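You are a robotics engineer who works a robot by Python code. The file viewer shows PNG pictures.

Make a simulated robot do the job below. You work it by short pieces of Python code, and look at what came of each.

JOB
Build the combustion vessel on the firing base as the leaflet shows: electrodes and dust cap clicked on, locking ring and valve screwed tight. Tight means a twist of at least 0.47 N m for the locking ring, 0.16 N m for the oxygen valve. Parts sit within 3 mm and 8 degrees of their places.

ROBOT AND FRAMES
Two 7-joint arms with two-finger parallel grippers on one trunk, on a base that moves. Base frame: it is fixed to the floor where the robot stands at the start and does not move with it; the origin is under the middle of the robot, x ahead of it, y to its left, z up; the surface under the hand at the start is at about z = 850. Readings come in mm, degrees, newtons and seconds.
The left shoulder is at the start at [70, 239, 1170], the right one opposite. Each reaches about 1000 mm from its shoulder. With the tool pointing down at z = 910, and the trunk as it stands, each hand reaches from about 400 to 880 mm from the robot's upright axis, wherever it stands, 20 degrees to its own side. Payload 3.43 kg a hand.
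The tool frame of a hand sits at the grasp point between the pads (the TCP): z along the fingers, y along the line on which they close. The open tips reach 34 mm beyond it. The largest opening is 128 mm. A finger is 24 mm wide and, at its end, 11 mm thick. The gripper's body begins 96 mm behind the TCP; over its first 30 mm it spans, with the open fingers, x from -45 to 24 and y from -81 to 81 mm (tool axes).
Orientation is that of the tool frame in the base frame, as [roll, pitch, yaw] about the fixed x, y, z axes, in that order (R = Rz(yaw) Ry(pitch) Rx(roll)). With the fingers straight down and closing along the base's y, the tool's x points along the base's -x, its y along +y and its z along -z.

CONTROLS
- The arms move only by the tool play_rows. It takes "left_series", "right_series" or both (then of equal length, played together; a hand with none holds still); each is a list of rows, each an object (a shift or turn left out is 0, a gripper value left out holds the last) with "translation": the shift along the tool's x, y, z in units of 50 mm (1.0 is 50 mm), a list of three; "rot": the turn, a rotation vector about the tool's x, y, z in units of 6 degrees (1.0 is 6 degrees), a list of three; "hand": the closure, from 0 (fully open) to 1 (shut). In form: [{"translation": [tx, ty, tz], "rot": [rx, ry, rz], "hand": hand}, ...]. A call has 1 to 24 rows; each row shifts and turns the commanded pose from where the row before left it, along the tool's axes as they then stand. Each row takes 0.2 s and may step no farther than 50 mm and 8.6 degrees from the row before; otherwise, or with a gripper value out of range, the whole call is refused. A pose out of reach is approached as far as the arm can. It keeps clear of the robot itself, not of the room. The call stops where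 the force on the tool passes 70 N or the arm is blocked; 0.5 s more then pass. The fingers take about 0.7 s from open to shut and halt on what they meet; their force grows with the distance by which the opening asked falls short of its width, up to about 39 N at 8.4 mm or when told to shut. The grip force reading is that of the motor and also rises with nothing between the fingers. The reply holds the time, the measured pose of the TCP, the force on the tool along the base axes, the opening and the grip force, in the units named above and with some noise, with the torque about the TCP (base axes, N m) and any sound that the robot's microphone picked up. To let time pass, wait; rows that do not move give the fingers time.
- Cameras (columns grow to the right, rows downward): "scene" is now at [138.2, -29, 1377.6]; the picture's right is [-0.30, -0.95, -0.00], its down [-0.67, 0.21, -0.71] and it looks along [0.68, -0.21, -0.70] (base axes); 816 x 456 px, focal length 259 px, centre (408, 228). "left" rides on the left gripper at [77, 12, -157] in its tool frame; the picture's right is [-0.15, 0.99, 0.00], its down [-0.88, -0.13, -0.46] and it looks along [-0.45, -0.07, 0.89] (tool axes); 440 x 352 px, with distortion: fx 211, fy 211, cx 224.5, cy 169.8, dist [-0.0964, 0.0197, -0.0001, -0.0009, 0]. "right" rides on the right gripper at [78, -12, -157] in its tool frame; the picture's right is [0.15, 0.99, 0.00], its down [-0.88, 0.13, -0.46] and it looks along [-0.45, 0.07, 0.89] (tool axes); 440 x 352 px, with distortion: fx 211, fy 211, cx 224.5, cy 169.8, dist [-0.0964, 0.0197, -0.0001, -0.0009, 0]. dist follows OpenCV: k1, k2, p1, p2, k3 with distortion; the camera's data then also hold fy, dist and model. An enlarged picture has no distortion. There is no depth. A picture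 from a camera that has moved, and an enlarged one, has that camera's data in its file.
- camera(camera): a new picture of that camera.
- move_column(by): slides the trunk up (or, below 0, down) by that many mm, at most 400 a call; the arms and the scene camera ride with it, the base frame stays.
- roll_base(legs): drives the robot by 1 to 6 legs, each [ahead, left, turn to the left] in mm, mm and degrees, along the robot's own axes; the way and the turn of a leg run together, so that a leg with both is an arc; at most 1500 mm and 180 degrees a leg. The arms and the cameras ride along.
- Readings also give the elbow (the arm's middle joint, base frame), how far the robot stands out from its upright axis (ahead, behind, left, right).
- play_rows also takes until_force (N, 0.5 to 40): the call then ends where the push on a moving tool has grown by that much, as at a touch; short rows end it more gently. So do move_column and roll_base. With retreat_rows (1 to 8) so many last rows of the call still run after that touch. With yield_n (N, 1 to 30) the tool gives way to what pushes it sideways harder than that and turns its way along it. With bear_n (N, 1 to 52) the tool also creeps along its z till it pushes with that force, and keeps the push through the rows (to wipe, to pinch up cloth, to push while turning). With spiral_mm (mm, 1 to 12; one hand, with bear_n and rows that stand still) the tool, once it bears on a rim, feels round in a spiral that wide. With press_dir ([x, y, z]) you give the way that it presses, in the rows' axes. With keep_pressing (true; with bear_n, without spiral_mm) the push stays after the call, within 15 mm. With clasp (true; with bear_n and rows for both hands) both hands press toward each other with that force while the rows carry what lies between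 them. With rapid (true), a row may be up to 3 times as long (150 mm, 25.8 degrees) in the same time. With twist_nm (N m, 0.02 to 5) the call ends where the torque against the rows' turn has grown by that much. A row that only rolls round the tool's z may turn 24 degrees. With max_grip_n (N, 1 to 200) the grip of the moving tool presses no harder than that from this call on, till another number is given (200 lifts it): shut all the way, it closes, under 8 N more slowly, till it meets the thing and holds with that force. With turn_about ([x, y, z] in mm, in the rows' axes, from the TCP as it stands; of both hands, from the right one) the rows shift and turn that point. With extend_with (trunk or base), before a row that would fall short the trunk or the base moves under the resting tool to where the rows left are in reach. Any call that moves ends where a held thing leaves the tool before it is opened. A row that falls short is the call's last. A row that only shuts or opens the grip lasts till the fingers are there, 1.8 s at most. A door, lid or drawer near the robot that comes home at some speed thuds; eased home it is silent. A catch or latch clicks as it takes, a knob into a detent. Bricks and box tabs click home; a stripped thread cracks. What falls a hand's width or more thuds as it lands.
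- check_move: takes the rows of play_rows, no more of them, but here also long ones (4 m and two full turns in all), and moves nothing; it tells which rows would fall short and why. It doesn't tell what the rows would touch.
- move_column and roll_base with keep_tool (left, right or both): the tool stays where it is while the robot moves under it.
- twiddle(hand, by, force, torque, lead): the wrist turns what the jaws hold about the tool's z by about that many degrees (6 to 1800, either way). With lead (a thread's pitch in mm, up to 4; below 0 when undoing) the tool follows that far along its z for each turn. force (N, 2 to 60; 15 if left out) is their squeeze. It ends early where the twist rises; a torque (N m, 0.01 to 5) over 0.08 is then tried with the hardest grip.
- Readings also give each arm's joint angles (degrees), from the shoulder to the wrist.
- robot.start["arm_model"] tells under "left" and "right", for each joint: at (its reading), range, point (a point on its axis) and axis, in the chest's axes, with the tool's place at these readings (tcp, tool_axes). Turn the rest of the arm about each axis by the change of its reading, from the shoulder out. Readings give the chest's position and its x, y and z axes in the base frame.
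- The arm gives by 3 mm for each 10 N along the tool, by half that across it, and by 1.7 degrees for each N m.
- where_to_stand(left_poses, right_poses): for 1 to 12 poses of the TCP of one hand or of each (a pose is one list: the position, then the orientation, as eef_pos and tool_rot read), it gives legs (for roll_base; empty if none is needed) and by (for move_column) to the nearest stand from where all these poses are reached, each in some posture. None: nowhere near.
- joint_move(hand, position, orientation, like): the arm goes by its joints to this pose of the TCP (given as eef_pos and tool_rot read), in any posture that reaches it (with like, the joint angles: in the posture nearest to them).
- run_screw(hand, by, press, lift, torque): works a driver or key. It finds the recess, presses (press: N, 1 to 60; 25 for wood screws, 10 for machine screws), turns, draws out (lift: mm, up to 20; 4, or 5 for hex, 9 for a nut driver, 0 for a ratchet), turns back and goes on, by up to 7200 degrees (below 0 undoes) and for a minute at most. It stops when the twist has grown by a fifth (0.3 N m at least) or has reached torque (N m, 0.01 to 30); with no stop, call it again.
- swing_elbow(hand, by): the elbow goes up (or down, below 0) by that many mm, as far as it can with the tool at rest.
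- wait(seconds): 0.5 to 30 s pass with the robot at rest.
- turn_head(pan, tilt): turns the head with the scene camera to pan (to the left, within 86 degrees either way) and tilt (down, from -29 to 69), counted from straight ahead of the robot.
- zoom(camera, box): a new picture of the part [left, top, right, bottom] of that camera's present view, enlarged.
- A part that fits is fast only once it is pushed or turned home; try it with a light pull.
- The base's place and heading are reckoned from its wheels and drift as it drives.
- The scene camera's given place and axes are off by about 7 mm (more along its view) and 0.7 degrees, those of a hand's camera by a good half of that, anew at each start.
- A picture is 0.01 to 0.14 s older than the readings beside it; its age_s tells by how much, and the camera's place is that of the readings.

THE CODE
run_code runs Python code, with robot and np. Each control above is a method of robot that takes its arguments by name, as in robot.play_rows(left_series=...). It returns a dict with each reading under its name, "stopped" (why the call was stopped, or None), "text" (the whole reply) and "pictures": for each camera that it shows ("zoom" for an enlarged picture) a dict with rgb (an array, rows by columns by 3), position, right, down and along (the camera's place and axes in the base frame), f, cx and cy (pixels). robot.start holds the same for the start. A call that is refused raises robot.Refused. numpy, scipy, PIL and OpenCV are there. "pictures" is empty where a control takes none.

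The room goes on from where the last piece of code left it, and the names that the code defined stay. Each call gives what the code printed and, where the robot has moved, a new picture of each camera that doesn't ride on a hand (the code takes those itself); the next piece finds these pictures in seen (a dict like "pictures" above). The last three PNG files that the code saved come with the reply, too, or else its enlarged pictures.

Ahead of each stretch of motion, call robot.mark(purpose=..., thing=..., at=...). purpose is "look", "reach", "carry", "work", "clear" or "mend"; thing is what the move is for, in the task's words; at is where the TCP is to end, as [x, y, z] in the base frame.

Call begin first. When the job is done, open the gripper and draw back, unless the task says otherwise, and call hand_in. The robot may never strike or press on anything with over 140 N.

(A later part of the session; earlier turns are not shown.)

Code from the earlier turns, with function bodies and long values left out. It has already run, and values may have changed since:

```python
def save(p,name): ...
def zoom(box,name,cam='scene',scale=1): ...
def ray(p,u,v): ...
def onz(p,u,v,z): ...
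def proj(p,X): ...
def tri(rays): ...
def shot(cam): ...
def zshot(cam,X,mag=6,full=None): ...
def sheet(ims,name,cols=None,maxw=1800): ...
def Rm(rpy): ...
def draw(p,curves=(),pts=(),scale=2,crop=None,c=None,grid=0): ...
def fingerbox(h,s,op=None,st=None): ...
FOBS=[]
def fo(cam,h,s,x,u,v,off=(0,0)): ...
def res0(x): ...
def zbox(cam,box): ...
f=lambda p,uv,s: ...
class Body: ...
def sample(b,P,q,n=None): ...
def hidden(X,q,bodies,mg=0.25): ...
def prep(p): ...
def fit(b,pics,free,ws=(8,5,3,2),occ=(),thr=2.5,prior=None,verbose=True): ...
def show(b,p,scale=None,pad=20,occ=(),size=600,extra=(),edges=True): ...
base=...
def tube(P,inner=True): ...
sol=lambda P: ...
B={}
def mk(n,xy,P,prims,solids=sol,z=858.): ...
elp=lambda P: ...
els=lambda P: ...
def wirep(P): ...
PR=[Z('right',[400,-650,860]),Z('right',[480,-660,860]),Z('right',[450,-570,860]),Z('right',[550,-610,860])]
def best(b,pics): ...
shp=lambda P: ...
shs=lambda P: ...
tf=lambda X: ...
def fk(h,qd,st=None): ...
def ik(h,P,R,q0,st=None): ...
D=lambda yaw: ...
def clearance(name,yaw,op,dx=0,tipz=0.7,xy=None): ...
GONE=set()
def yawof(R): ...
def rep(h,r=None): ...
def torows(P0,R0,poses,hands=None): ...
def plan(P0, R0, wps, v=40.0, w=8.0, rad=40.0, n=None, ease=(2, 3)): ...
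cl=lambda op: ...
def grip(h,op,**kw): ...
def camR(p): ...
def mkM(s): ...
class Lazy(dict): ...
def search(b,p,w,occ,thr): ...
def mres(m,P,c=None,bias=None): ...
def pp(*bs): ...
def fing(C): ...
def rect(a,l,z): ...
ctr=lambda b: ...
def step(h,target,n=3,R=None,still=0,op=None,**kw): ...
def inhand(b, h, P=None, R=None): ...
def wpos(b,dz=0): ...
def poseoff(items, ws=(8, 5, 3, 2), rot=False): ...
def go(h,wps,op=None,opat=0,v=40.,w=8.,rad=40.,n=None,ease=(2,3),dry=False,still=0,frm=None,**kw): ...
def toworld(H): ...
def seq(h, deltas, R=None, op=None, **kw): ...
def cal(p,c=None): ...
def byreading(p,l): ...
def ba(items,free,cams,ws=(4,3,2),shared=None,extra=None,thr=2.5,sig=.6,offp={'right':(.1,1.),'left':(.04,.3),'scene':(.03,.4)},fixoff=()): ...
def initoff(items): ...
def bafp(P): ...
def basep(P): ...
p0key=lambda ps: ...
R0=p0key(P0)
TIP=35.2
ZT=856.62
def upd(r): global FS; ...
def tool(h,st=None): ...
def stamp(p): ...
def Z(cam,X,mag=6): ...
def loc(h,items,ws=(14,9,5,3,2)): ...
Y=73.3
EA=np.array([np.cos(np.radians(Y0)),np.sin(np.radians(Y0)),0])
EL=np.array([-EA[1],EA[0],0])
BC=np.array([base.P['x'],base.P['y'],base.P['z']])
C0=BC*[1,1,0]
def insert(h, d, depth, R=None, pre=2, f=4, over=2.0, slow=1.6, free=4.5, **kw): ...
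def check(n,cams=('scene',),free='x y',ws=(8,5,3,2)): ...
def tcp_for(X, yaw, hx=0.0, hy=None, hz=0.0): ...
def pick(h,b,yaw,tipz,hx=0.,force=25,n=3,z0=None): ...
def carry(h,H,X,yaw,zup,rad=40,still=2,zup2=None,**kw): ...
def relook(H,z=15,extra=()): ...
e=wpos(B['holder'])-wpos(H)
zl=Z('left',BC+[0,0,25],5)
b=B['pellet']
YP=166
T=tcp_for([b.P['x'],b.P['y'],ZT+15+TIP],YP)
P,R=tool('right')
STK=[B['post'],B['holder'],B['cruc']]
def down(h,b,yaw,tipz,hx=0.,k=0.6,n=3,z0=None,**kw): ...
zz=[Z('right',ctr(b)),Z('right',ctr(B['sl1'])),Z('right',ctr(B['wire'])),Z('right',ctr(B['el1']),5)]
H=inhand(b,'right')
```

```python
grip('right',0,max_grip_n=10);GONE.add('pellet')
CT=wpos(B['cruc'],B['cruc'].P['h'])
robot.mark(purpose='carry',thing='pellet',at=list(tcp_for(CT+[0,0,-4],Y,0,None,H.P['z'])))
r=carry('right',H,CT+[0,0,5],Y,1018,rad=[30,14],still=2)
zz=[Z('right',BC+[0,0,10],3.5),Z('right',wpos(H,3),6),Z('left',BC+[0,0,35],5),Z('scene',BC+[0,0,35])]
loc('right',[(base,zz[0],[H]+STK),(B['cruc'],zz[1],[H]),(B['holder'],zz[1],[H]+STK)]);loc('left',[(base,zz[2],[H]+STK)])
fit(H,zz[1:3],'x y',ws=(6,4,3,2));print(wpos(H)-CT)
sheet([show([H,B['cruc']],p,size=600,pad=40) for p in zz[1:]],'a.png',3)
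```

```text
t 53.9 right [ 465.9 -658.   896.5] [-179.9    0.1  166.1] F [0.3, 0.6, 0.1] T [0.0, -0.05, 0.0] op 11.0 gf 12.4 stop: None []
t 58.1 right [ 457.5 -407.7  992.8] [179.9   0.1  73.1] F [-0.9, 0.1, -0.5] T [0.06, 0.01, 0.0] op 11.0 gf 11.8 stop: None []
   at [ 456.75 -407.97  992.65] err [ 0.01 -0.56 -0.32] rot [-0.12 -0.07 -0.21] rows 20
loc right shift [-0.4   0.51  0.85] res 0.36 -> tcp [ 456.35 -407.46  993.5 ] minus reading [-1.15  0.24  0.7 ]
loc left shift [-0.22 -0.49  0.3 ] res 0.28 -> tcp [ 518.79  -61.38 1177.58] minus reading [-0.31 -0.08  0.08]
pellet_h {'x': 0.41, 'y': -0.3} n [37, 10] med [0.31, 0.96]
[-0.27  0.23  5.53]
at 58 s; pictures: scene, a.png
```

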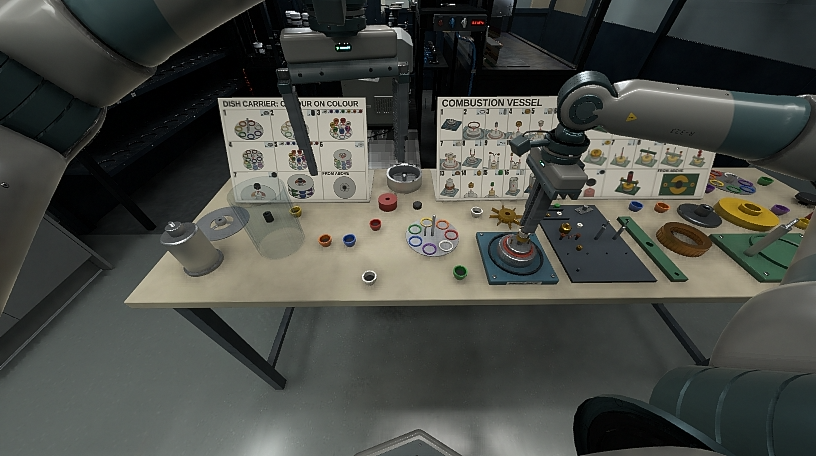

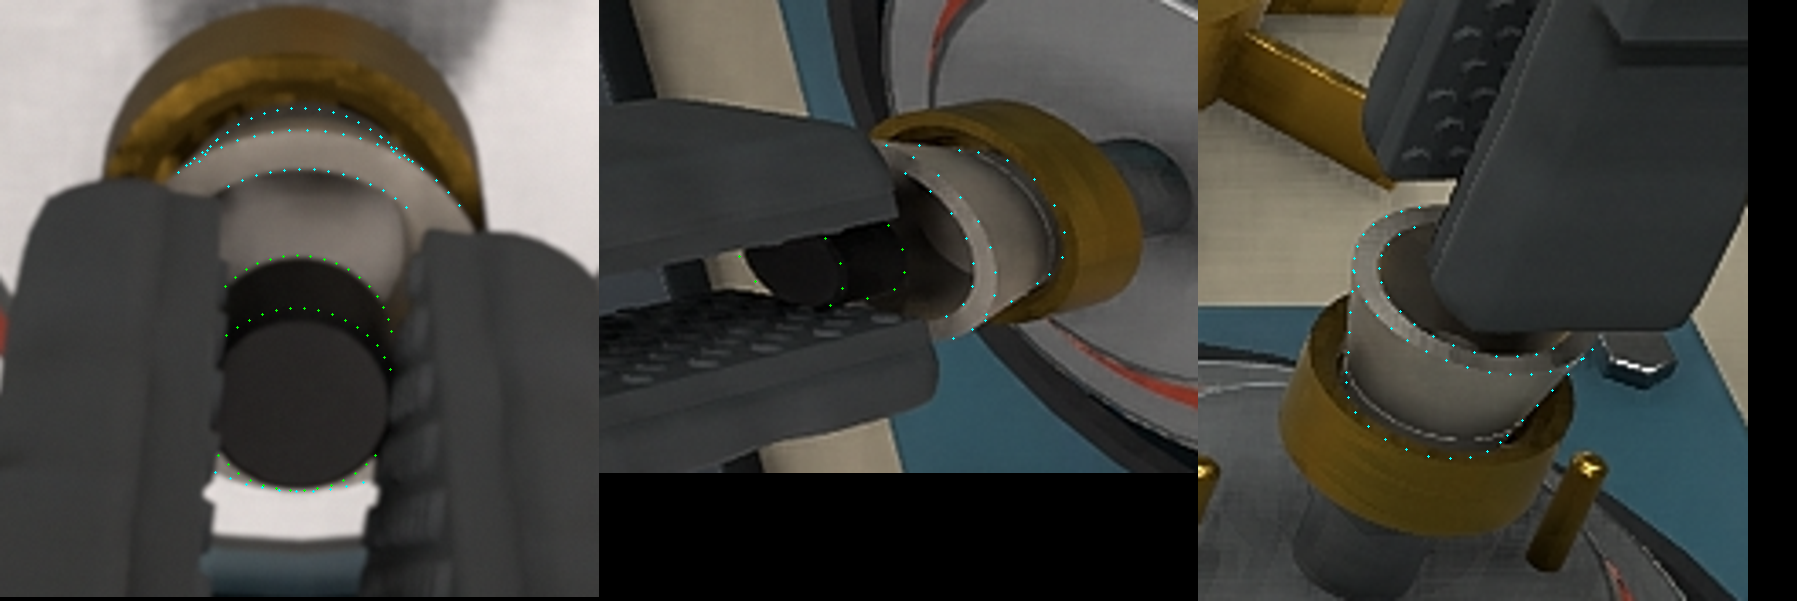

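```python
r=seq('right',[[.1,-.1,-z] for z in(2.5,5,7.2,8.6,9.2,9.2)],until_force=2.5)
zz=[Z('right',BC+[0,0,10],3.5),Z('right',wpos(H,3),6)]
loc('right',[(base,zz[0],[H]+STK),(B['cruc'],zz[1],[H]),(B['holder'],zz[1],[H]+STK)]);print(wpos(H)-CT)
e=wpos(H)-CT
if np.hypot(e[0],e[1])<1.3 and e[2]<-2.5:
    robot.mark(purpose='clear',thing='pellet',at=[BC[0],BC[1],1005])
    grip('right',19,max_grip_n=200)
    B['pellet'].P.update(x=CT[0],y=CT[1],z=CT[2]-14)
    sheet([show([B['pellet']],Z('right',wpos(H,0),6),size=700,pad=70)],'a.png')
```

```text
t 59.6 right [ 457.8 -408.1  983.5] [179.9   0.1  73.1] F [-0.1, -0.1, -0.7] T [0.01, 0.0, 0.02] op 11.0 gf 12.4 stop: None []
   at [ 457.85 -407.7   984.  ] moved [ 1.49 -0.24 -9.51] rot [ 0.03 -0.05  0.05]
loc right shift [-0.48 -0.15  0.91] res 0.31 -> tcp [ 457.36 -407.85  984.91] minus reading [-0.44  0.25  1.41]
[ 0.77 -0.14 -3.06]
t 59.9 right [ 457.9 -408.   983.3] [179.9   0.1  73.1] F [0.0, 0.9, 0.8] T [0.01, 0.03, -0.01] op 18.4 gf 0.1 stop: None []
at 60 s; pictures: scene, a.png
```

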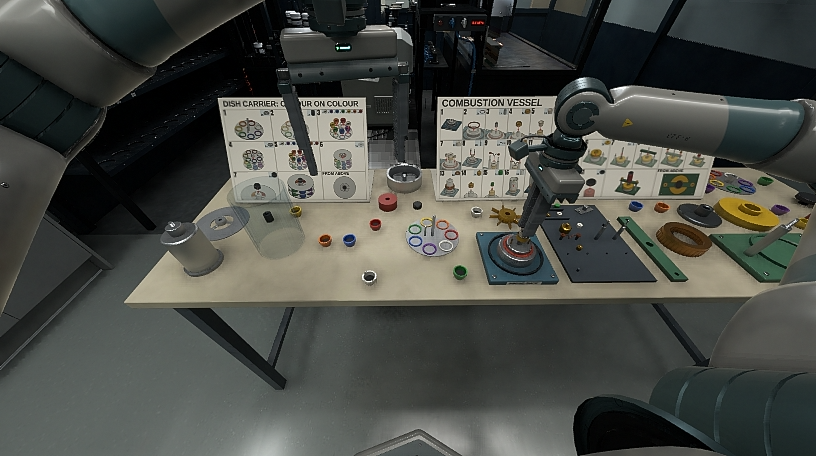

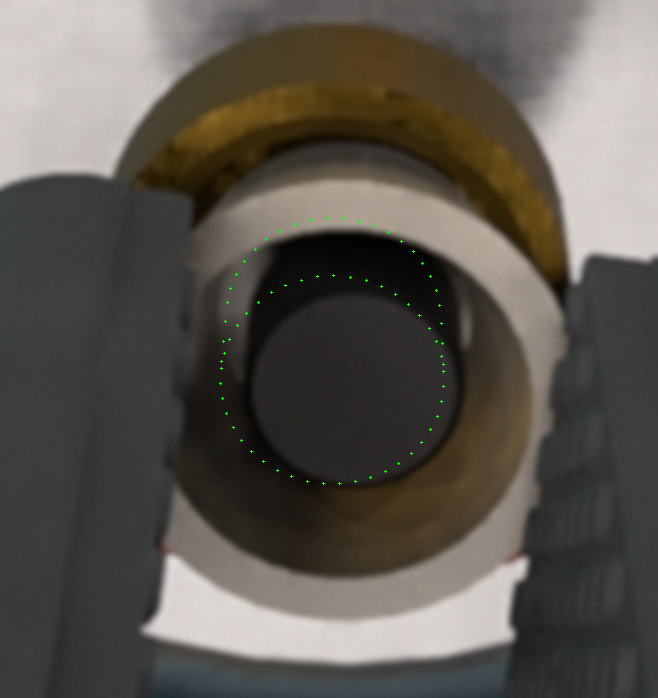

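```python
DR=np.array([-.8,.1,0])   # steady sideways drift seen in slow descents at the base
check('ins1');print([(yw,clearance('ins1',yw,23,-6,1)) for yw in(58,65,73,80,88)])
b=B['ins1'];T=tcp_for([b.P['x'],b.P['y'],ZT+14+TIP],Y,-6)
robot.mark(purpose='reach',thing='insulator',at=[T[0],T[1],ZT+1.2+TIP])
P,R=tool('right')
r=go('right',[([P[0],P[1],1008],Y),([T[0],T[1],985],Y),(T,Y)],op={3:23},rad=[20,20],still=2)
zz=[Z('right',ctr(b)),Z('right',ctr(B['sl1'])),Z('right',ctr(B['wire'])),Z('right',ctr(B['ins2']),4),Z('right',ctr(B['cap']),5),Z('right',ctr(B['sl2']),5),Z('scene',BC+[0,0,30]),Z('left',BC+[0,0,20],5)]
loc('right',[(B['sl1'],zz[1]),(B['wire'],zz[2]),(B['ins2'],zz[3]),(b,zz[0])]);pp(inhand(b,'right'));loc('left',[(base,zz[7],STK)])
ribs=[Body('rib',dict(x=(C0+a*EA-161*EL)[0],y=(C0+a*EA-161*EL)[1],z=ZT,yaw=-16.7,a=2,l=42,h=8),lambda P:rect(P['a'],P['l'],P['h'])+[('l',[-P['a'],-P['l'],0],[-P['a'],P['l'],0])]) for a in(137,177)]
for rb in ribs:fit(rb,[zz[3],zz[4],zz[5],R0[1]],'x y a l h',ws=(8,5,3,2),thr=1.5);print(tf(wpos(rb)))
for n in('sl2','cap'):
    B[n].P['z']=ZT;fit(B[n],[zz[4 if n=='cap' else 5],R0[1]],'x y r h',ws=(8,5,3,2));print(tf(wpos(B[n])))
print(tf(wpos(B['ins2'])))
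sheet([show(b,zz[0],pad=120),show(ribs+[B['ins2']],zz[3]),show([B['cap']]+ribs[1:],zz[4]),show([B['sl2']]+ribs[:1],zz[5]),show(B['pellet'],zz[6],pad=40),show(B['pellet'],zz[7],pad=40)],'a.png',3)
```

```text
ins1 {'x': 495.93, 'y': -647.07} n [30] med [0.17]
   shift [0.1  0.04]
[(58, (np.float64(3.2), 'fix')), (65, (np.float64(2.5), 'fix')), (73, (np.float64(4.6), 'fix')), (80, (np.float64(6.3), 'fix')), (88, (np.float64(7.7), 'fix'))]
t 62.7 right [ 494.6 -643.7  905.6] [-180.     0.    73.2] F [-0.3, 0.2, -0.1] T [0.0, 0.01, 0.0] op 22.9 gf 0.0 stop: None []
   at [ 494.68 -642.76  905.87] err [-2.59 -1.48  0.05] rot [ 0.04  0.02 -0.06] rows 13
loc right shift [ 0.65  0.39 -0.1 ] res 0.43 -> tcp [ 495.33 -642.38  905.78] minus reading [0.73 1.32 0.18]
ins1_h {'yaw': np.float64(-73.24), 'x': np.float64(-4.42), 'y': np.float64(-1.87), 'z': np.float64(-49.15), 'r': 6.51, 'h': 7.76, 'ri': 2.02}
loc left shift [-0.07 -0.26  0.48] res 0.28 -> tcp [ 518.95  -61.15 1177.91] minus reading [-0.15  0.15  0.21]
rib {'x': 541.64, 'y': -600.4, 'a': 2.53, 'l': 41.5, 'h': 7.59} n [67, 5, 65, 75] med [0.22, 0.08, 0.12, 0.3]
[ 136.72 -160.79]
rib {'x': 579.96, 'y': -612.08, 'a': 2.56, 'l': 41.61, 'h': 7.42} n [74, 56, 59, 78] med [0.2, 0.17, 0.12, 0.31]
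[ 176.79 -160.97]
sl2 {'x': 555.61, 'y': -587.76, 'r': 6.03, 'h': 9.56} n [68, 27] med [0.13, 0.25]
[ 146.47 -144.67]
cap {'x': 583.08, 'y': -641.28, 'r': 8.04, 'h': 13.04} n [37, 18] med [0.28, 0.62]
[ 188.16 -188.05]
[ 155.67 -182.33]
at 63 s; pictures: scene, a.png
```

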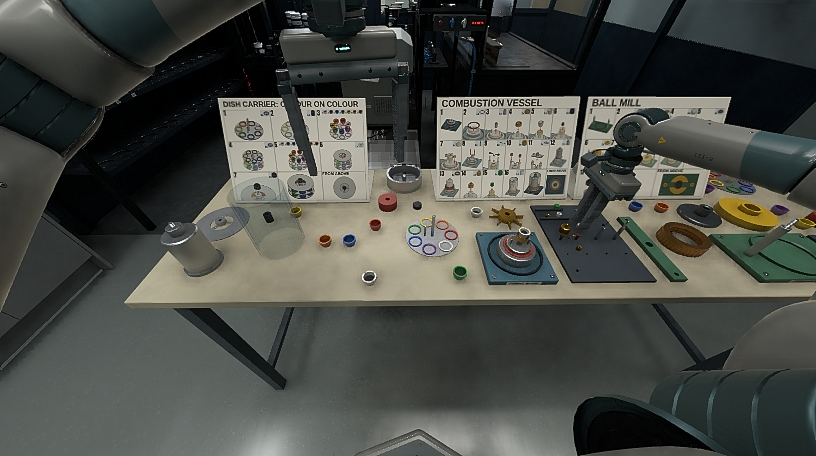

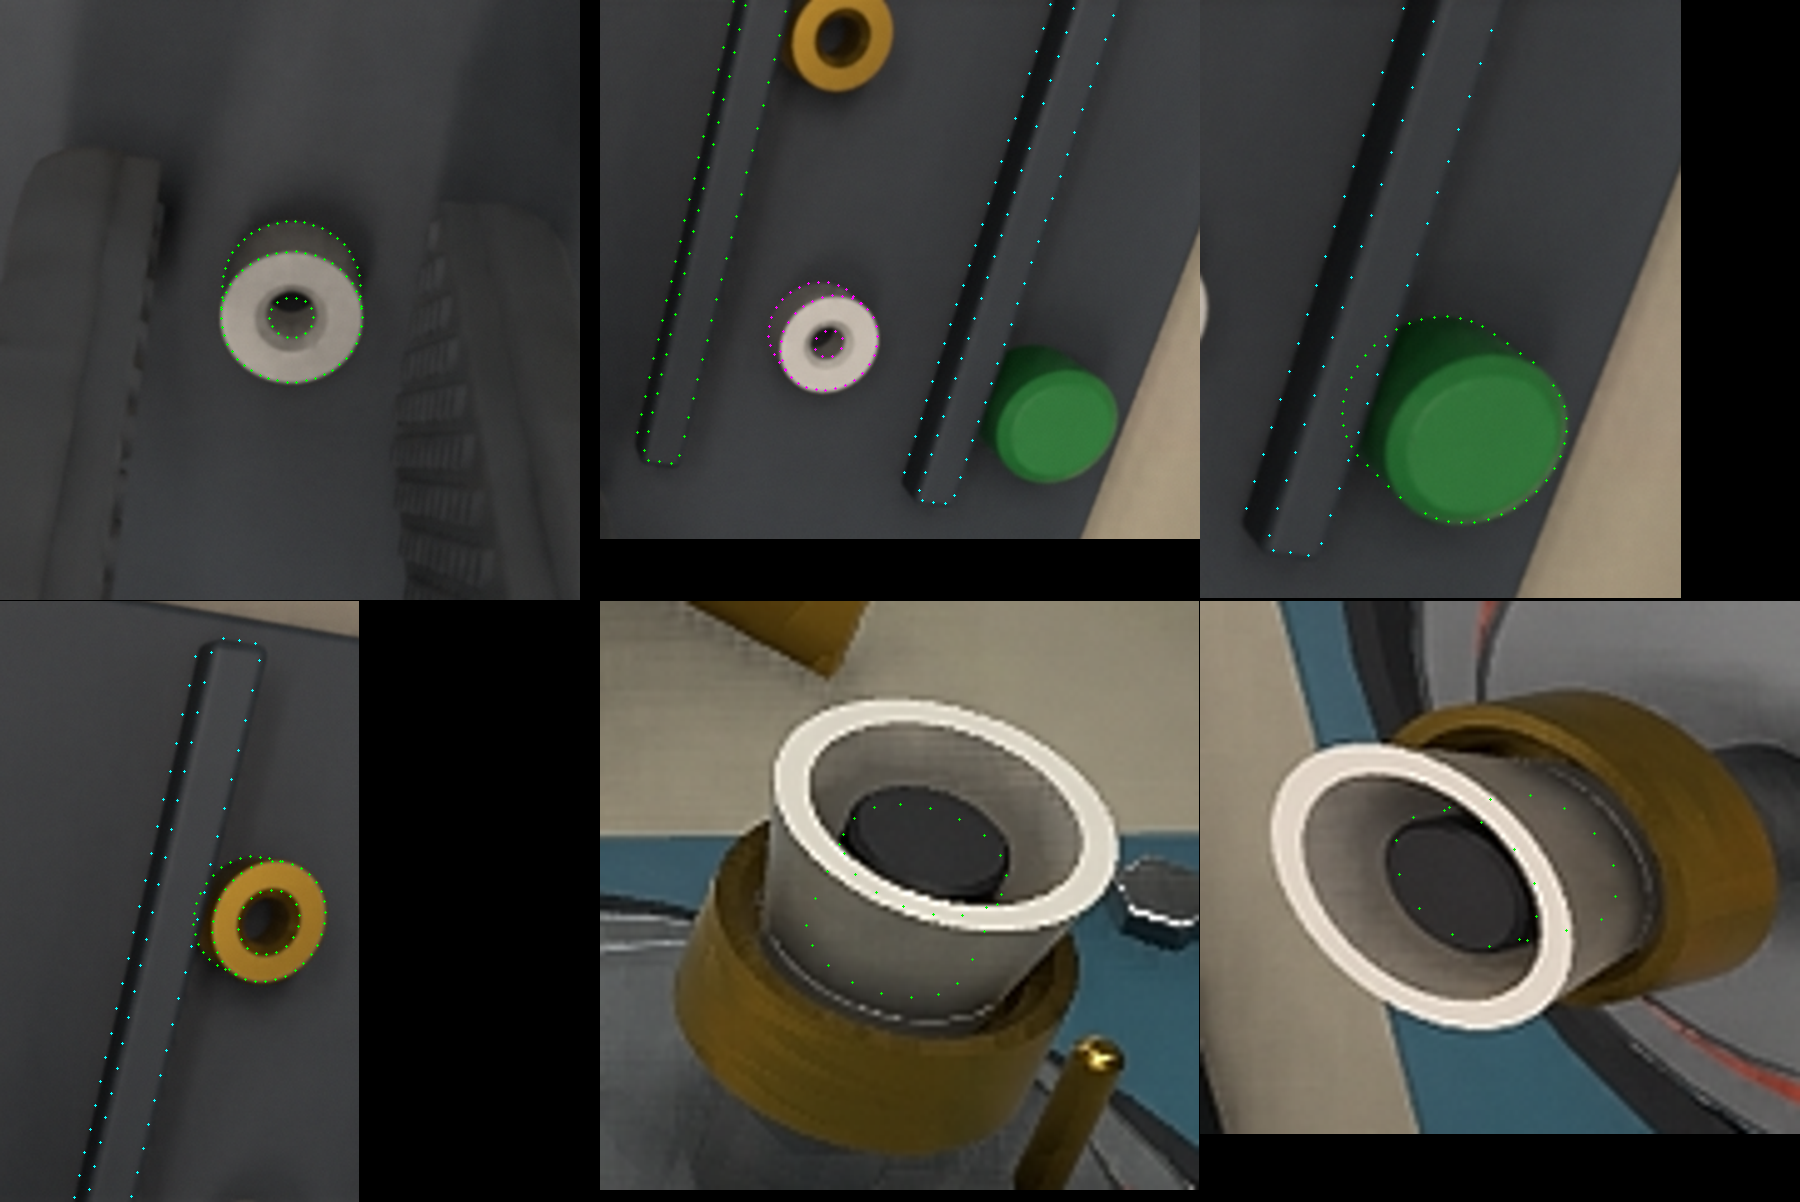

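```python
for n in('ins1','ins2'):B[n].P['ri']=3.25
fit(b,zz[:1],'ri',ws=(3,2));B['ins2'].P['ri']=b.P['ri']
down('right',b,Y,1.5,hx=-6,k=.8)
zz=[Z('right',ctr(b)),Z('right',ctr(B['sl1'])),Z('right',ctr(B['wire']))]
loc('right',[(B['sl1'],zz[1]),(B['wire'],zz[2]),(b,zz[0])]);H=inhand(b,'right');pp(H);print('tips above tray',-H.P['z']-TIP)
sheet([show(b,zz[0],pad=120)],'a.png',3)
```

```text
ins1 {'ri': 3.36} n [94] med [0.35]
t 63.7 right [ 496.9 -641.9  892.9] [-180.     0.    73.2] F [-0.5, -0.3, 0.9] T [0.01, 0.01, -0.01] op 22.9 gf 0.1 stop: None []
   at [ 496.62 -641.52  893.9 ] err [-0.64 -0.24  0.57]
loc right shift [ 0.84  0.47 -0.86] res 0.49 -> tcp [ 497.46 -641.05  893.04] minus reading [0.56 0.85 0.14]
ins1_h {'yaw': np.float64(-73.22), 'x': np.float64(-6.27), 'y': np.float64(-0.17), 'z': np.float64(-36.42), 'r': 6.51, 'h': 7.76, 'ri': 3.36}
tips above tray 1.218541420889224
at 64 s; pictures: scene, a.png
```

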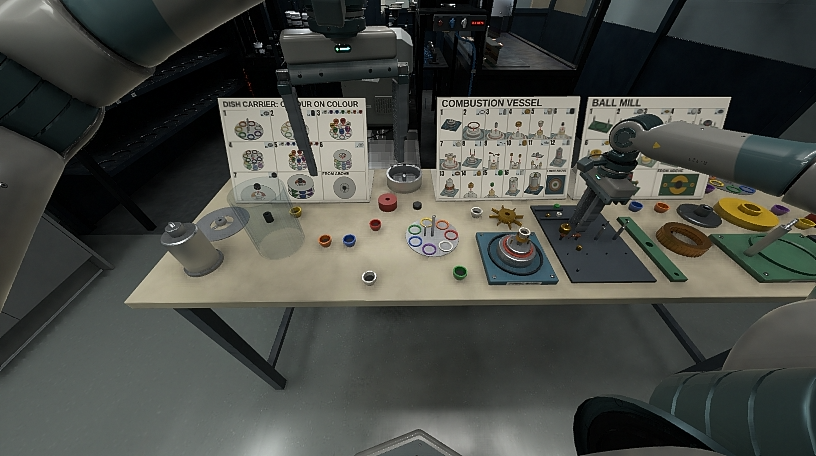

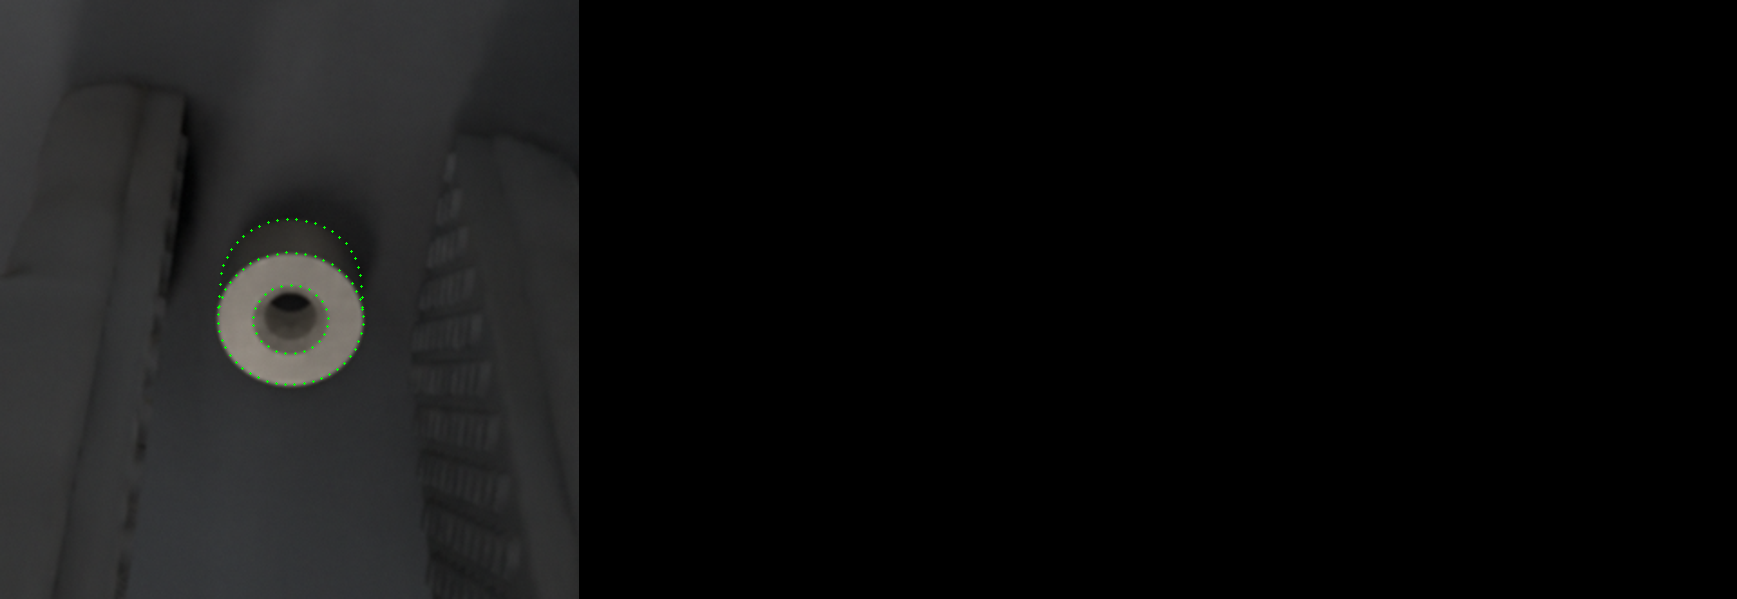

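```python
grip('right',0,max_grip_n=15);GONE.add('ins1')
PINL=BC+21*EL;PINR=BC-21*EL
B['pellet'].P.update(x=CT[0]+1,y=CT[1]-.2,z=CT[2]-13.3)
robot.mark(purpose='carry',thing='insulator',at=list(tcp_for(PINL,Y,H.P['x'],None,H.P['z'])))
r=carry('right',H,PINL+EL*1+[0,0,47],Y,1012,rad=[30,14],still=2)
def look(H,occ,free='x y',left=True,extra=(),magb=3.2,pr=None):
    zz=[Z('right',BC+[0,0,5],magb),Z('right',wpos(H,H.P['h']/2),6),Z('right',wpos(B['cruc'],15),6)]
    loc('right',[(base,zz[0],[H]+occ),(base,zz[1],[H]+occ),(B['cruc'],zz[2],[H]+occ),(B['holder'],zz[2],[H]+occ)]+[(b_,zz[1],[H]+occ) for b_ in extra])
    ps=[zz[1]]
    if left:
        zl=Z('left',(BC+wpos(H))/2,5);loc('left',[(base,zl,[H]+occ),(B['cruc'],zl,[H]+occ)]);zz.append(zl);ps.append(zl)
    fit(H,ps,free,ws=(6,4,3,2),occ=occ,prior=pr);return zz
zz=look(H,STK);print(tf(wpos(H)),wpos(H)-PINL)
sheet([show([H,base,B['cruc']],p,size=600,pad=40,occ=STK) for p in zz[1:]],'a.png',3)
```

```text
t 64.8 right [ 496.7 -641.7  893. ] [-179.9    0.    73.3] F [-0.1, -0.2, 0.0] T [-0.01, -0.03, 0.04] op 12.2 gf 13.6 stop: None []
t 67.8 right [ 465.6 -380.2  989.8] [179.9   0.   73.3] F [0.6, 0.0, -0.9] T [-0.01, -0.03, 0.0] op 12.2 gf 13.0 stop: None []
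   at [ 465.7  -380.54  989.57] err [ 0.86 -0.56  0.11] rot [ 0.02 -0.1  -0.  ] rows 15
loc right shift [0.22 0.71 1.2 ] res 0.35 -> tcp [ 465.93 -379.82  990.77] minus reading [0.33 0.38 0.97]
loc left shift [-0.13 -0.35  0.36] res 0.25 -> tcp [ 518.79  -61.47 1177.69] minus reading [-0.21  0.03  0.09]
ins1_h {'x': -6.82, 'y': -0.28} n [63, 11] med [0.17, 0.52]
[ 1.16 21.93] [ 1.38  0.56 48.3 ]
at 68 s; pictures: scene, a.png
```

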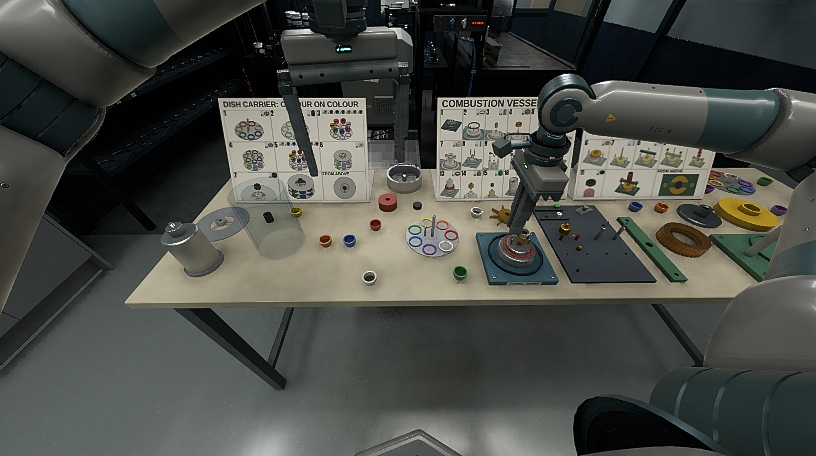

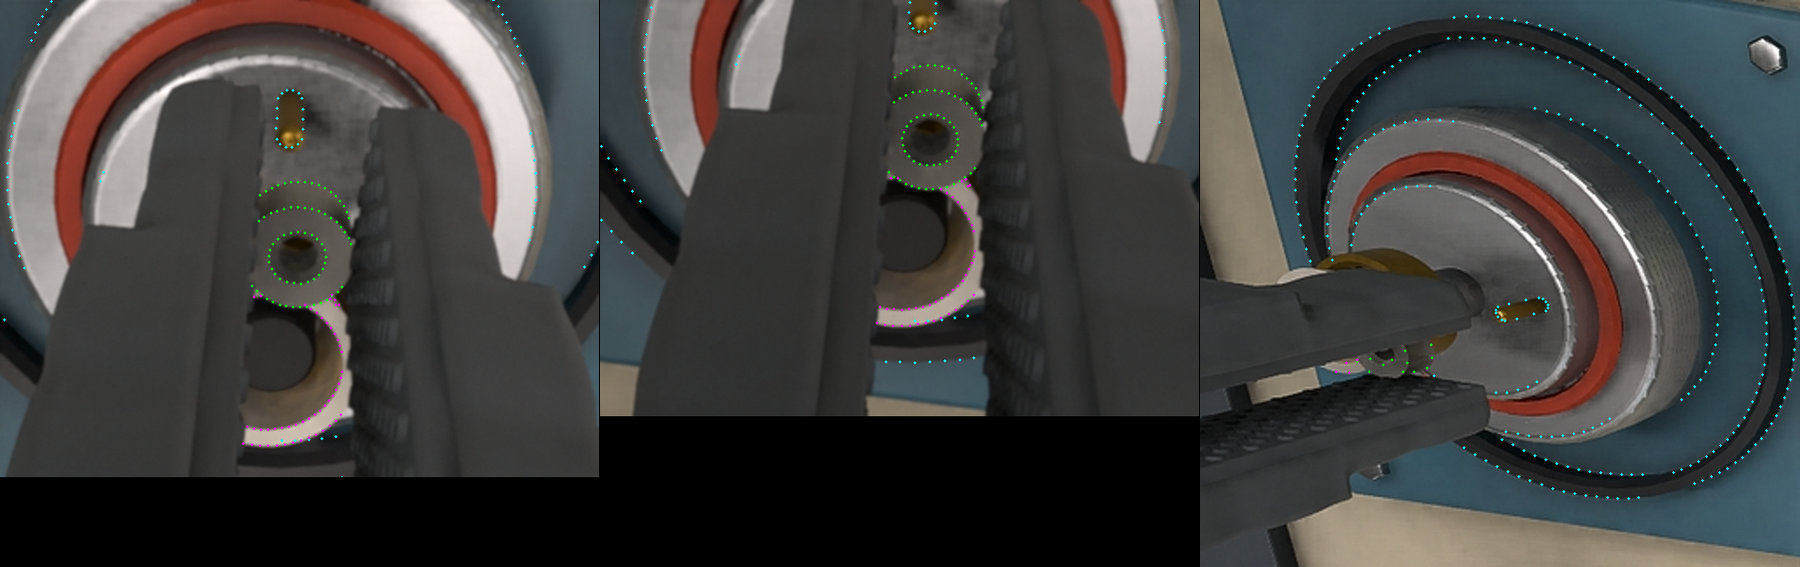

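```python
def approach(h,H,X,zs_step=4.5,drift=DR,f=3,still=1,R=None):
    e=np.array(X)-wpos(H);d=e+drift;D_=-e[2];zs=[min(2,D_/3)];
    while zs[-1]<D_-1e-6:zs.append(min(D_,zs[-1]+min(zs_step,max((D_-zs[-1])*.6,1.5))))
    return seq(h,[[d[0],d[1],-z] for z in zs+[D_]*still],until_force=f,R=R)
r=approach('right',H,PINL+.5*EL+[0,0,17.3],drift=DR*.7)
zz=look(H,STK);print(tf(wpos(H)),wpos(H)-PINL)
sheet([show([H,base,B['cruc']],p,size=600,pad=40,occ=STK) for p in zz[1:]],'a.png',3)
```

```text
t 70.0 right [ 464.5 -382.4  957.4] [179.9   0.   73.3] F [-0.1, 0.2, -0.2] T [-0.02, 0.03, -0.01] op 12.2 gf 13.2 stop: None []
   at [ 464.4  -381.09  956.97] moved [ -1.53  -1.27 -33.8 ] rot [ 0.03 -0.01 -0.03]
loc right shift [-0.26  1.44  1.36] res 0.37 -> tcp [ 464.14 -379.66  958.33] minus reading [-0.36  2.74  0.93]
loc left shift [-0.18 -0.23  0.54] res 0.23 -> tcp [ 518.78  -61.16 1177.82] minus reading [-0.22  0.14  0.32]
ins1_h {'x': -6.79, 'y': -0.26} n [64, 12] med [0.19, 0.23]
[-0.63 21.63] [-0.42  0.78 15.86]
at 70 s; pictures: scene, a.png
```

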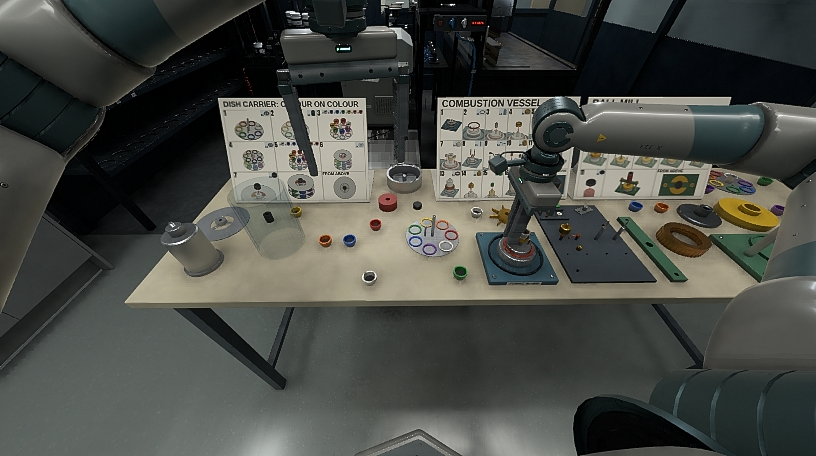

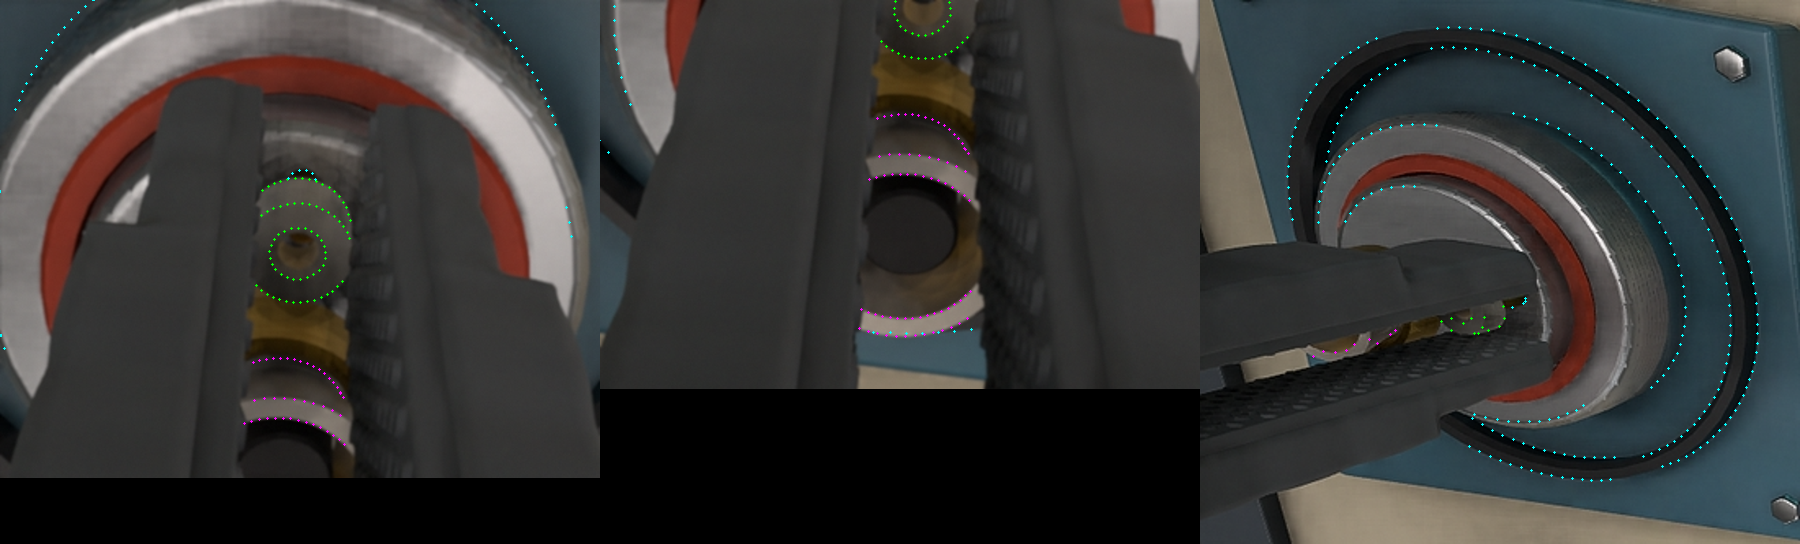

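```python
e=PINL-wpos(H)
r=insert('right',[e[0]*.7,e[1]*.85],-e[2],free=1.0,slow=1.6,f=4,over=1.5)
zz=look(H,STK);print(tf(wpos(H)),wpos(H)-PINL)
sheet([show([H,base,B['cruc']],p,size=600,pad=40,occ=STK) for p in zz[1:]],'a.png',3)
```

```text
t 72.8 right [ 463.6 -379.9  943.1] [179.9   0.   73.3] F [0.8, -1.4, 3.7] T [-0.03, 0.0, 0.01] op 12.2 gf 13.0 stop: None []
   at [ 464.28 -379.91  942.4 ] moved [  0.14  -0.26 -15.94] rot [-0.06 -0.04  0.02]
loc right shift [0.15 0.07 0.56] res 0.35 -> tcp [ 464.43 -379.84  942.96] minus reading [ 0.83  0.06 -0.14]
loc left shift [-0.12 -0.34  0.39] res 0.23 -> tcp [ 518.84  -61.09 1177.72] minus reading [-0.16  0.01  0.12]
ins1_h {'x': -6.83, 'y': -0.26} n [62, 10] med [0.2, 0.53]
[-0.25 21.47] [-0.11  0.52  0.49]
at 73 s; pictures: scene, a.png
```

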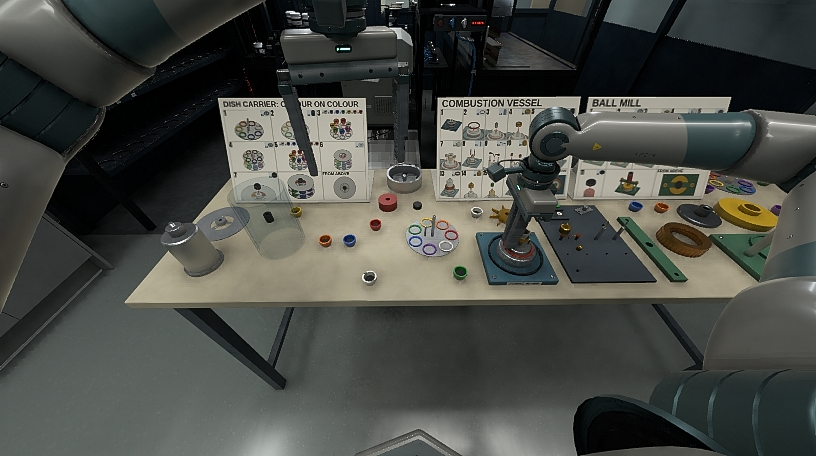

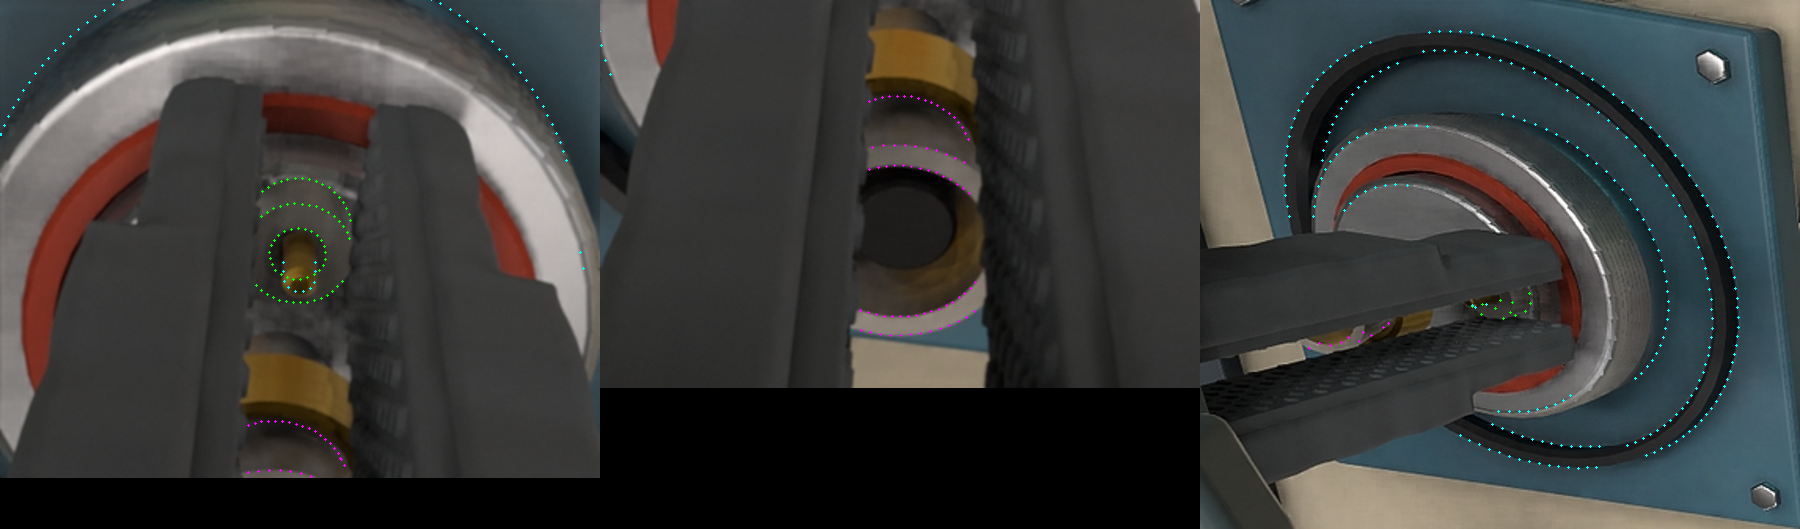

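```python
check('ins2')
robot.mark(purpose='clear',thing='insulator',at=list(tool('right')[0]*[1,1,0]+[0,0,1005]))
grip('right',24,max_grip_n=200)
B['ins1'].P.update(x=PINL[0],y=PINL[1],z=BC[2])
b=B['ins2'];Y2=163.3;T=tcp_for([b.P['x'],b.P['y'],ZT+14+TIP],Y2,5)
robot.mark(purpose='reach',thing='insulator',at=[T[0],T[1],ZT+1.2+TIP])
P,R=tool('right')
r=go('right',[([P[0],P[1],1020],Y),([T[0],T[1],975],Y2),(T,Y2)],rad=[28,25],still=2)
zz=[Z('right',ctr(b),5),Z('right',ctr(B['valve'])),Z('right',ctr(B['wire'])),Z('right',ctr(B['sl1'])),Z('scene',BC+[0,0,20]),Z('left',BC+[0,0,20],5)]
loc('right',[(B['sl1'],zz[3]),(B['wire'],zz[2]),(b,zz[0])]);pp(inhand(b,'right'));print(tf(tool('right')[0]));loc('left',[(base,zz[5],STK)])
for n in('cruc','ins1'):fit(B[n],zz[4:],'x y z',ws=(3,2),occ=STK);print(wpos(B[n])-BC,tf(wpos(B[n])))
sheet([show([b]+ribs,zz[0],pad=120),show([B['cruc'],B['ins1']],zz[4]),show([B['cruc'],B['ins1']],zz[5])],'a.png',3)
```

```text
ins2 {'x': 553.6, 'y': -626.47} n [0] med [None]
   shift [0. 0.]
t 73.8 right [ 464.  -379.8  942.8] [180.    0.   73.3] F [0.2, 0.1, -0.5] T [-0.01, 0.02, -0.03] op 24.2 gf 0.0 stop: None []
t 77.7 right [ 560.3 -630.2  905.5] [-179.7    0.1  163.4] F [0.4, 0.7, -0.2] T [0.01, 0.01, -0.03] op 24.2 gf 0.0 stop: None []
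   at [ 559.29 -630.25  905.85] err [ 0.99 -2.05  0.03] rot [-0.27  0.03  0.06] rows 19
loc right shift [-0.7   0.19 -0.26] res 0.31 -> tcp [ 558.59 -630.06  905.6 ] minus reading [-1.71  0.14  0.1 ]
ins2_h {'yaw': np.float64(-163.36), 'x': np.float64(5.85), 'y': np.float64(-2.24), 'z': np.float64(-48.96), 'r': 6.53, 'h': 7.81, 'ri': 3.36}
[ 161.49 -184.33]
loc left shift [-0.04 -0.3   0.36] res 0.28 -> tcp [ 519.07  -61.23 1177.64] minus reading [-0.13  0.07  0.14]
cruc {'x': 457.04, 'y': -407.3, 'z': 931.15} n [86, 59] med [0.13, 0.13]
[ 0.15 -0.2  25.1 ] [ 0.2  -0.15]
ins1 {'x': 462.74, 'y': -387.06, 'z': 906.33} n [39, 28] med [0.15, 0.15]
[ 5.86 20.04  0.29] [-0.15 20.87]
at 78 s; pictures: scene, a.png
```

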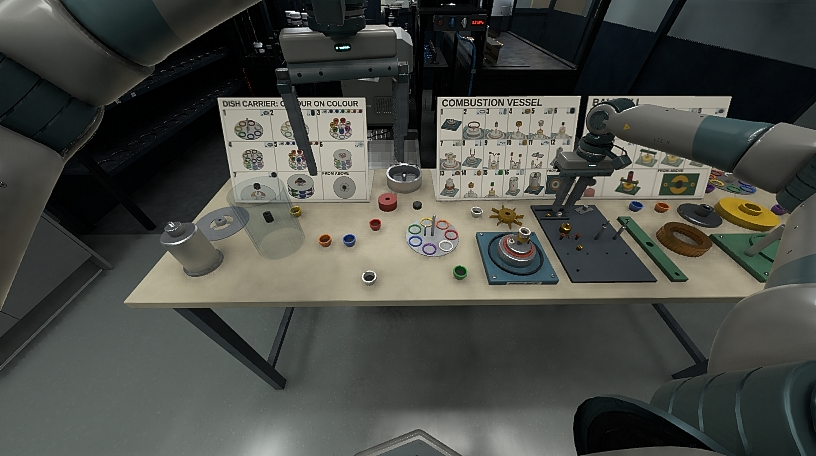

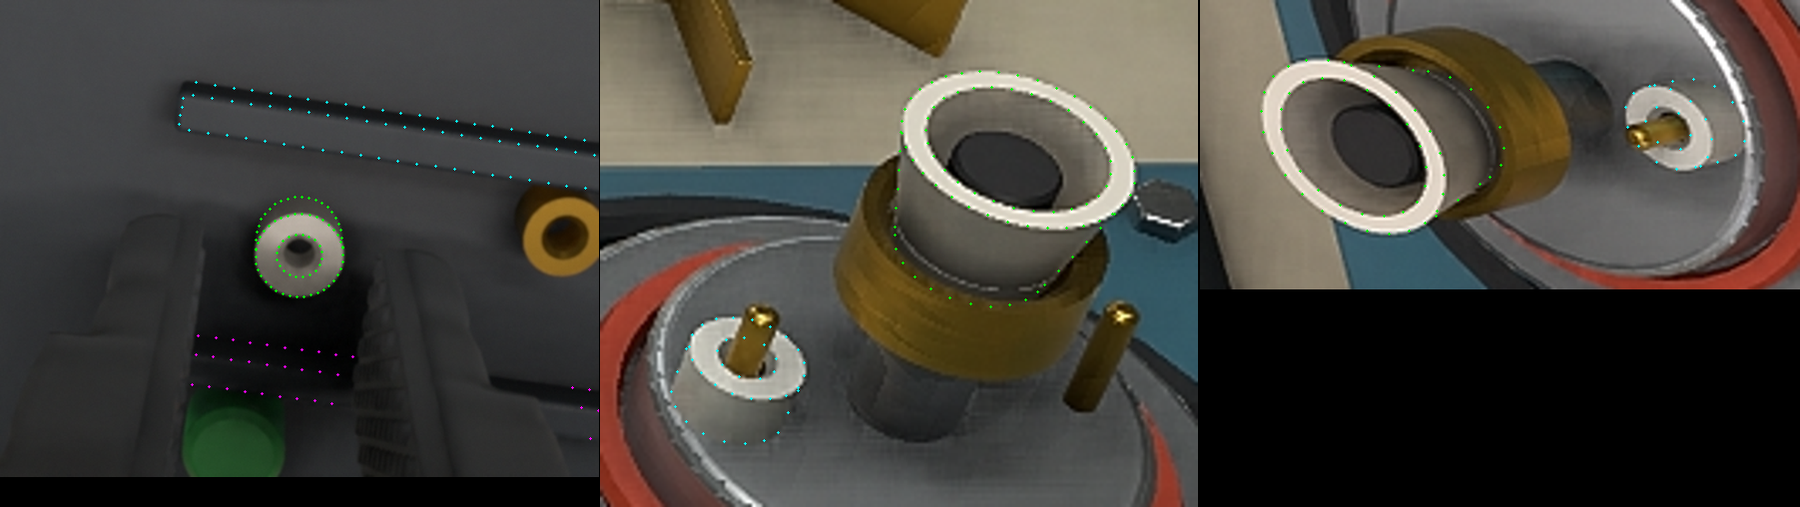

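```python
for p,h,s,sx,uv in FOBS:
    if p['cam']==h:
        P,R=PR[0]['tool'][h];o,d=ray(cal(p),*uv);o=R.T@(o-P);d=R.T@d
        y=s*64.6+(0.3 if h=='right' else 0);print(h,s,sx,o+d*(y-o[1])/d[1],' at z=34.6:',o+d*(34.6-o[2])/d[2])
z=Z('scene',tool('right')[0]-[0,0,30],8)
sheet([draw(z,[fingerbox('right',1),fingerbox('right',-1)],scale=3,crop=(250,80,570,380))],'a.png')
```

```text
left -1 1 [ 11.86 -64.6   32.62]  at z=34.6: [ 11.13 -65.36  34.6 ]
left -1 -1 [-11.46 -64.6   32.56]  at z=34.6: [-12.47 -65.39  34.6 ]
left 1 1 [11.86 64.6  32.35]  at z=34.6: [11.02 65.3  34.6 ]
left 1 -1 [-11.36  64.6   32.69]  at z=34.6: [-12.3   65.19  34.6 ]
right -1 1 [ 12.28 -64.3   31.94]  at z=34.6: [ 11.34 -65.06  34.6 ]
right -1 -1 [-10.76 -64.3   32.88]  at z=34.6: [-11.57 -64.79  34.6 ]
right 1 1 [11.23 64.9  33.74]  at z=34.6: [10.92 65.25 34.6 ]
right 1 -1 [-11.97  64.9   33.69]  at z=34.6: [-12.4   65.26  34.6 ]
at 78 s; pictures: a.png
```

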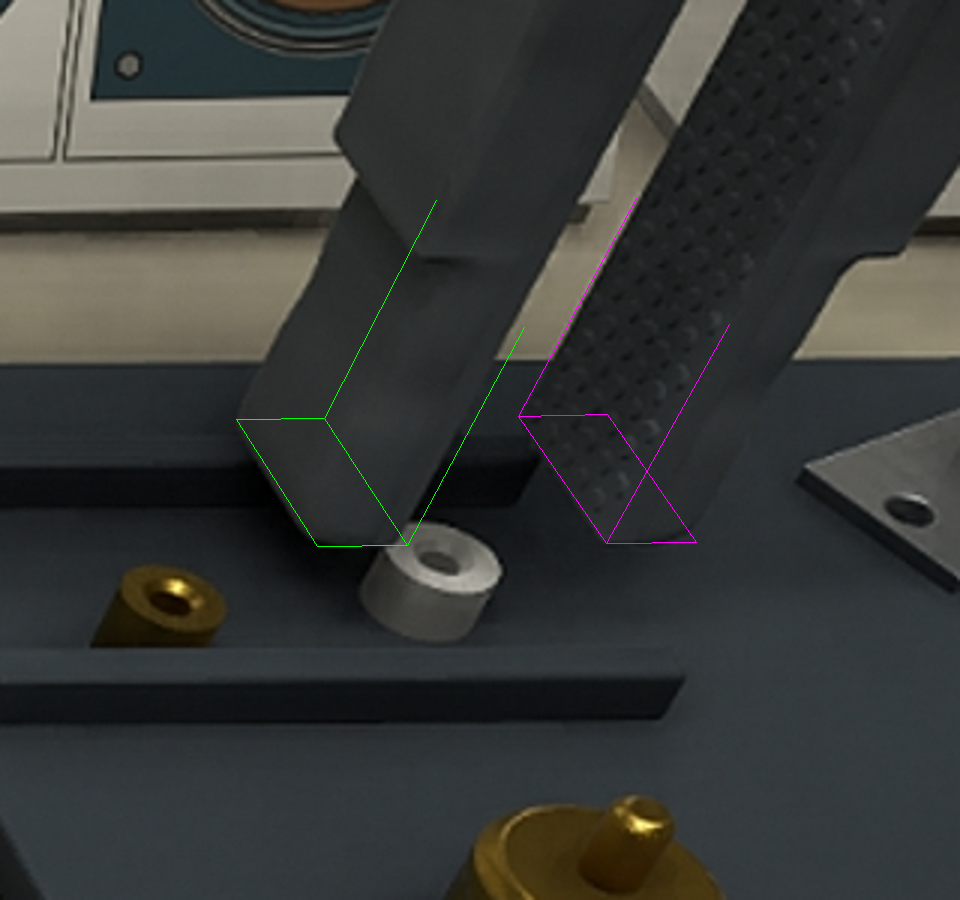

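```python
down('right',b,Y2,1.0,hx=4.5,k=.85,n=4,until_force=3)
zz=[Z('right',ctr(b),5),Z('right',ctr(B['sl2'])),Z('right',ctr(B['wire'])),Z('right',ctr(B['sl1']))]
loc('right',[(B['sl1'],zz[3]),(B['wire'],zz[2]),(b,zz[0]),(B['sl2'],zz[1])]);H=inhand(b,'right');pp(H);print('tips above tray',-H.P['z']-TIP)
sheet([show([b]+ribs,zz[0],pad=120)],'a.png')
```

```text
t 78.9 right [ 559.6 -627.3  892.3] [179.7   0.  163.4] F [0.3, 0.0, 0.2] T [0.0, 0.0, -0.01] op 24.2 gf 0.0 stop: None []
   at [ 559.23 -627.48  892.62] err [ 1.4   0.57 -0.2 ]
loc right shift [-1.42 -0.51 -0.75] res 0.4 -> tcp [ 557.81 -627.99  891.87] minus reading [-1.79 -0.69 -0.43]
ins2_h {'yaw': np.float64(-163.39), 'x': np.float64(4.45), 'y': np.float64(-0.07), 'z': np.float64(-35.25), 'r': 6.53, 'h': 7.81, 'ri': 3.36}
tips above tray 0.045571582411305656
at 79 s; pictures: scene, a.png
```

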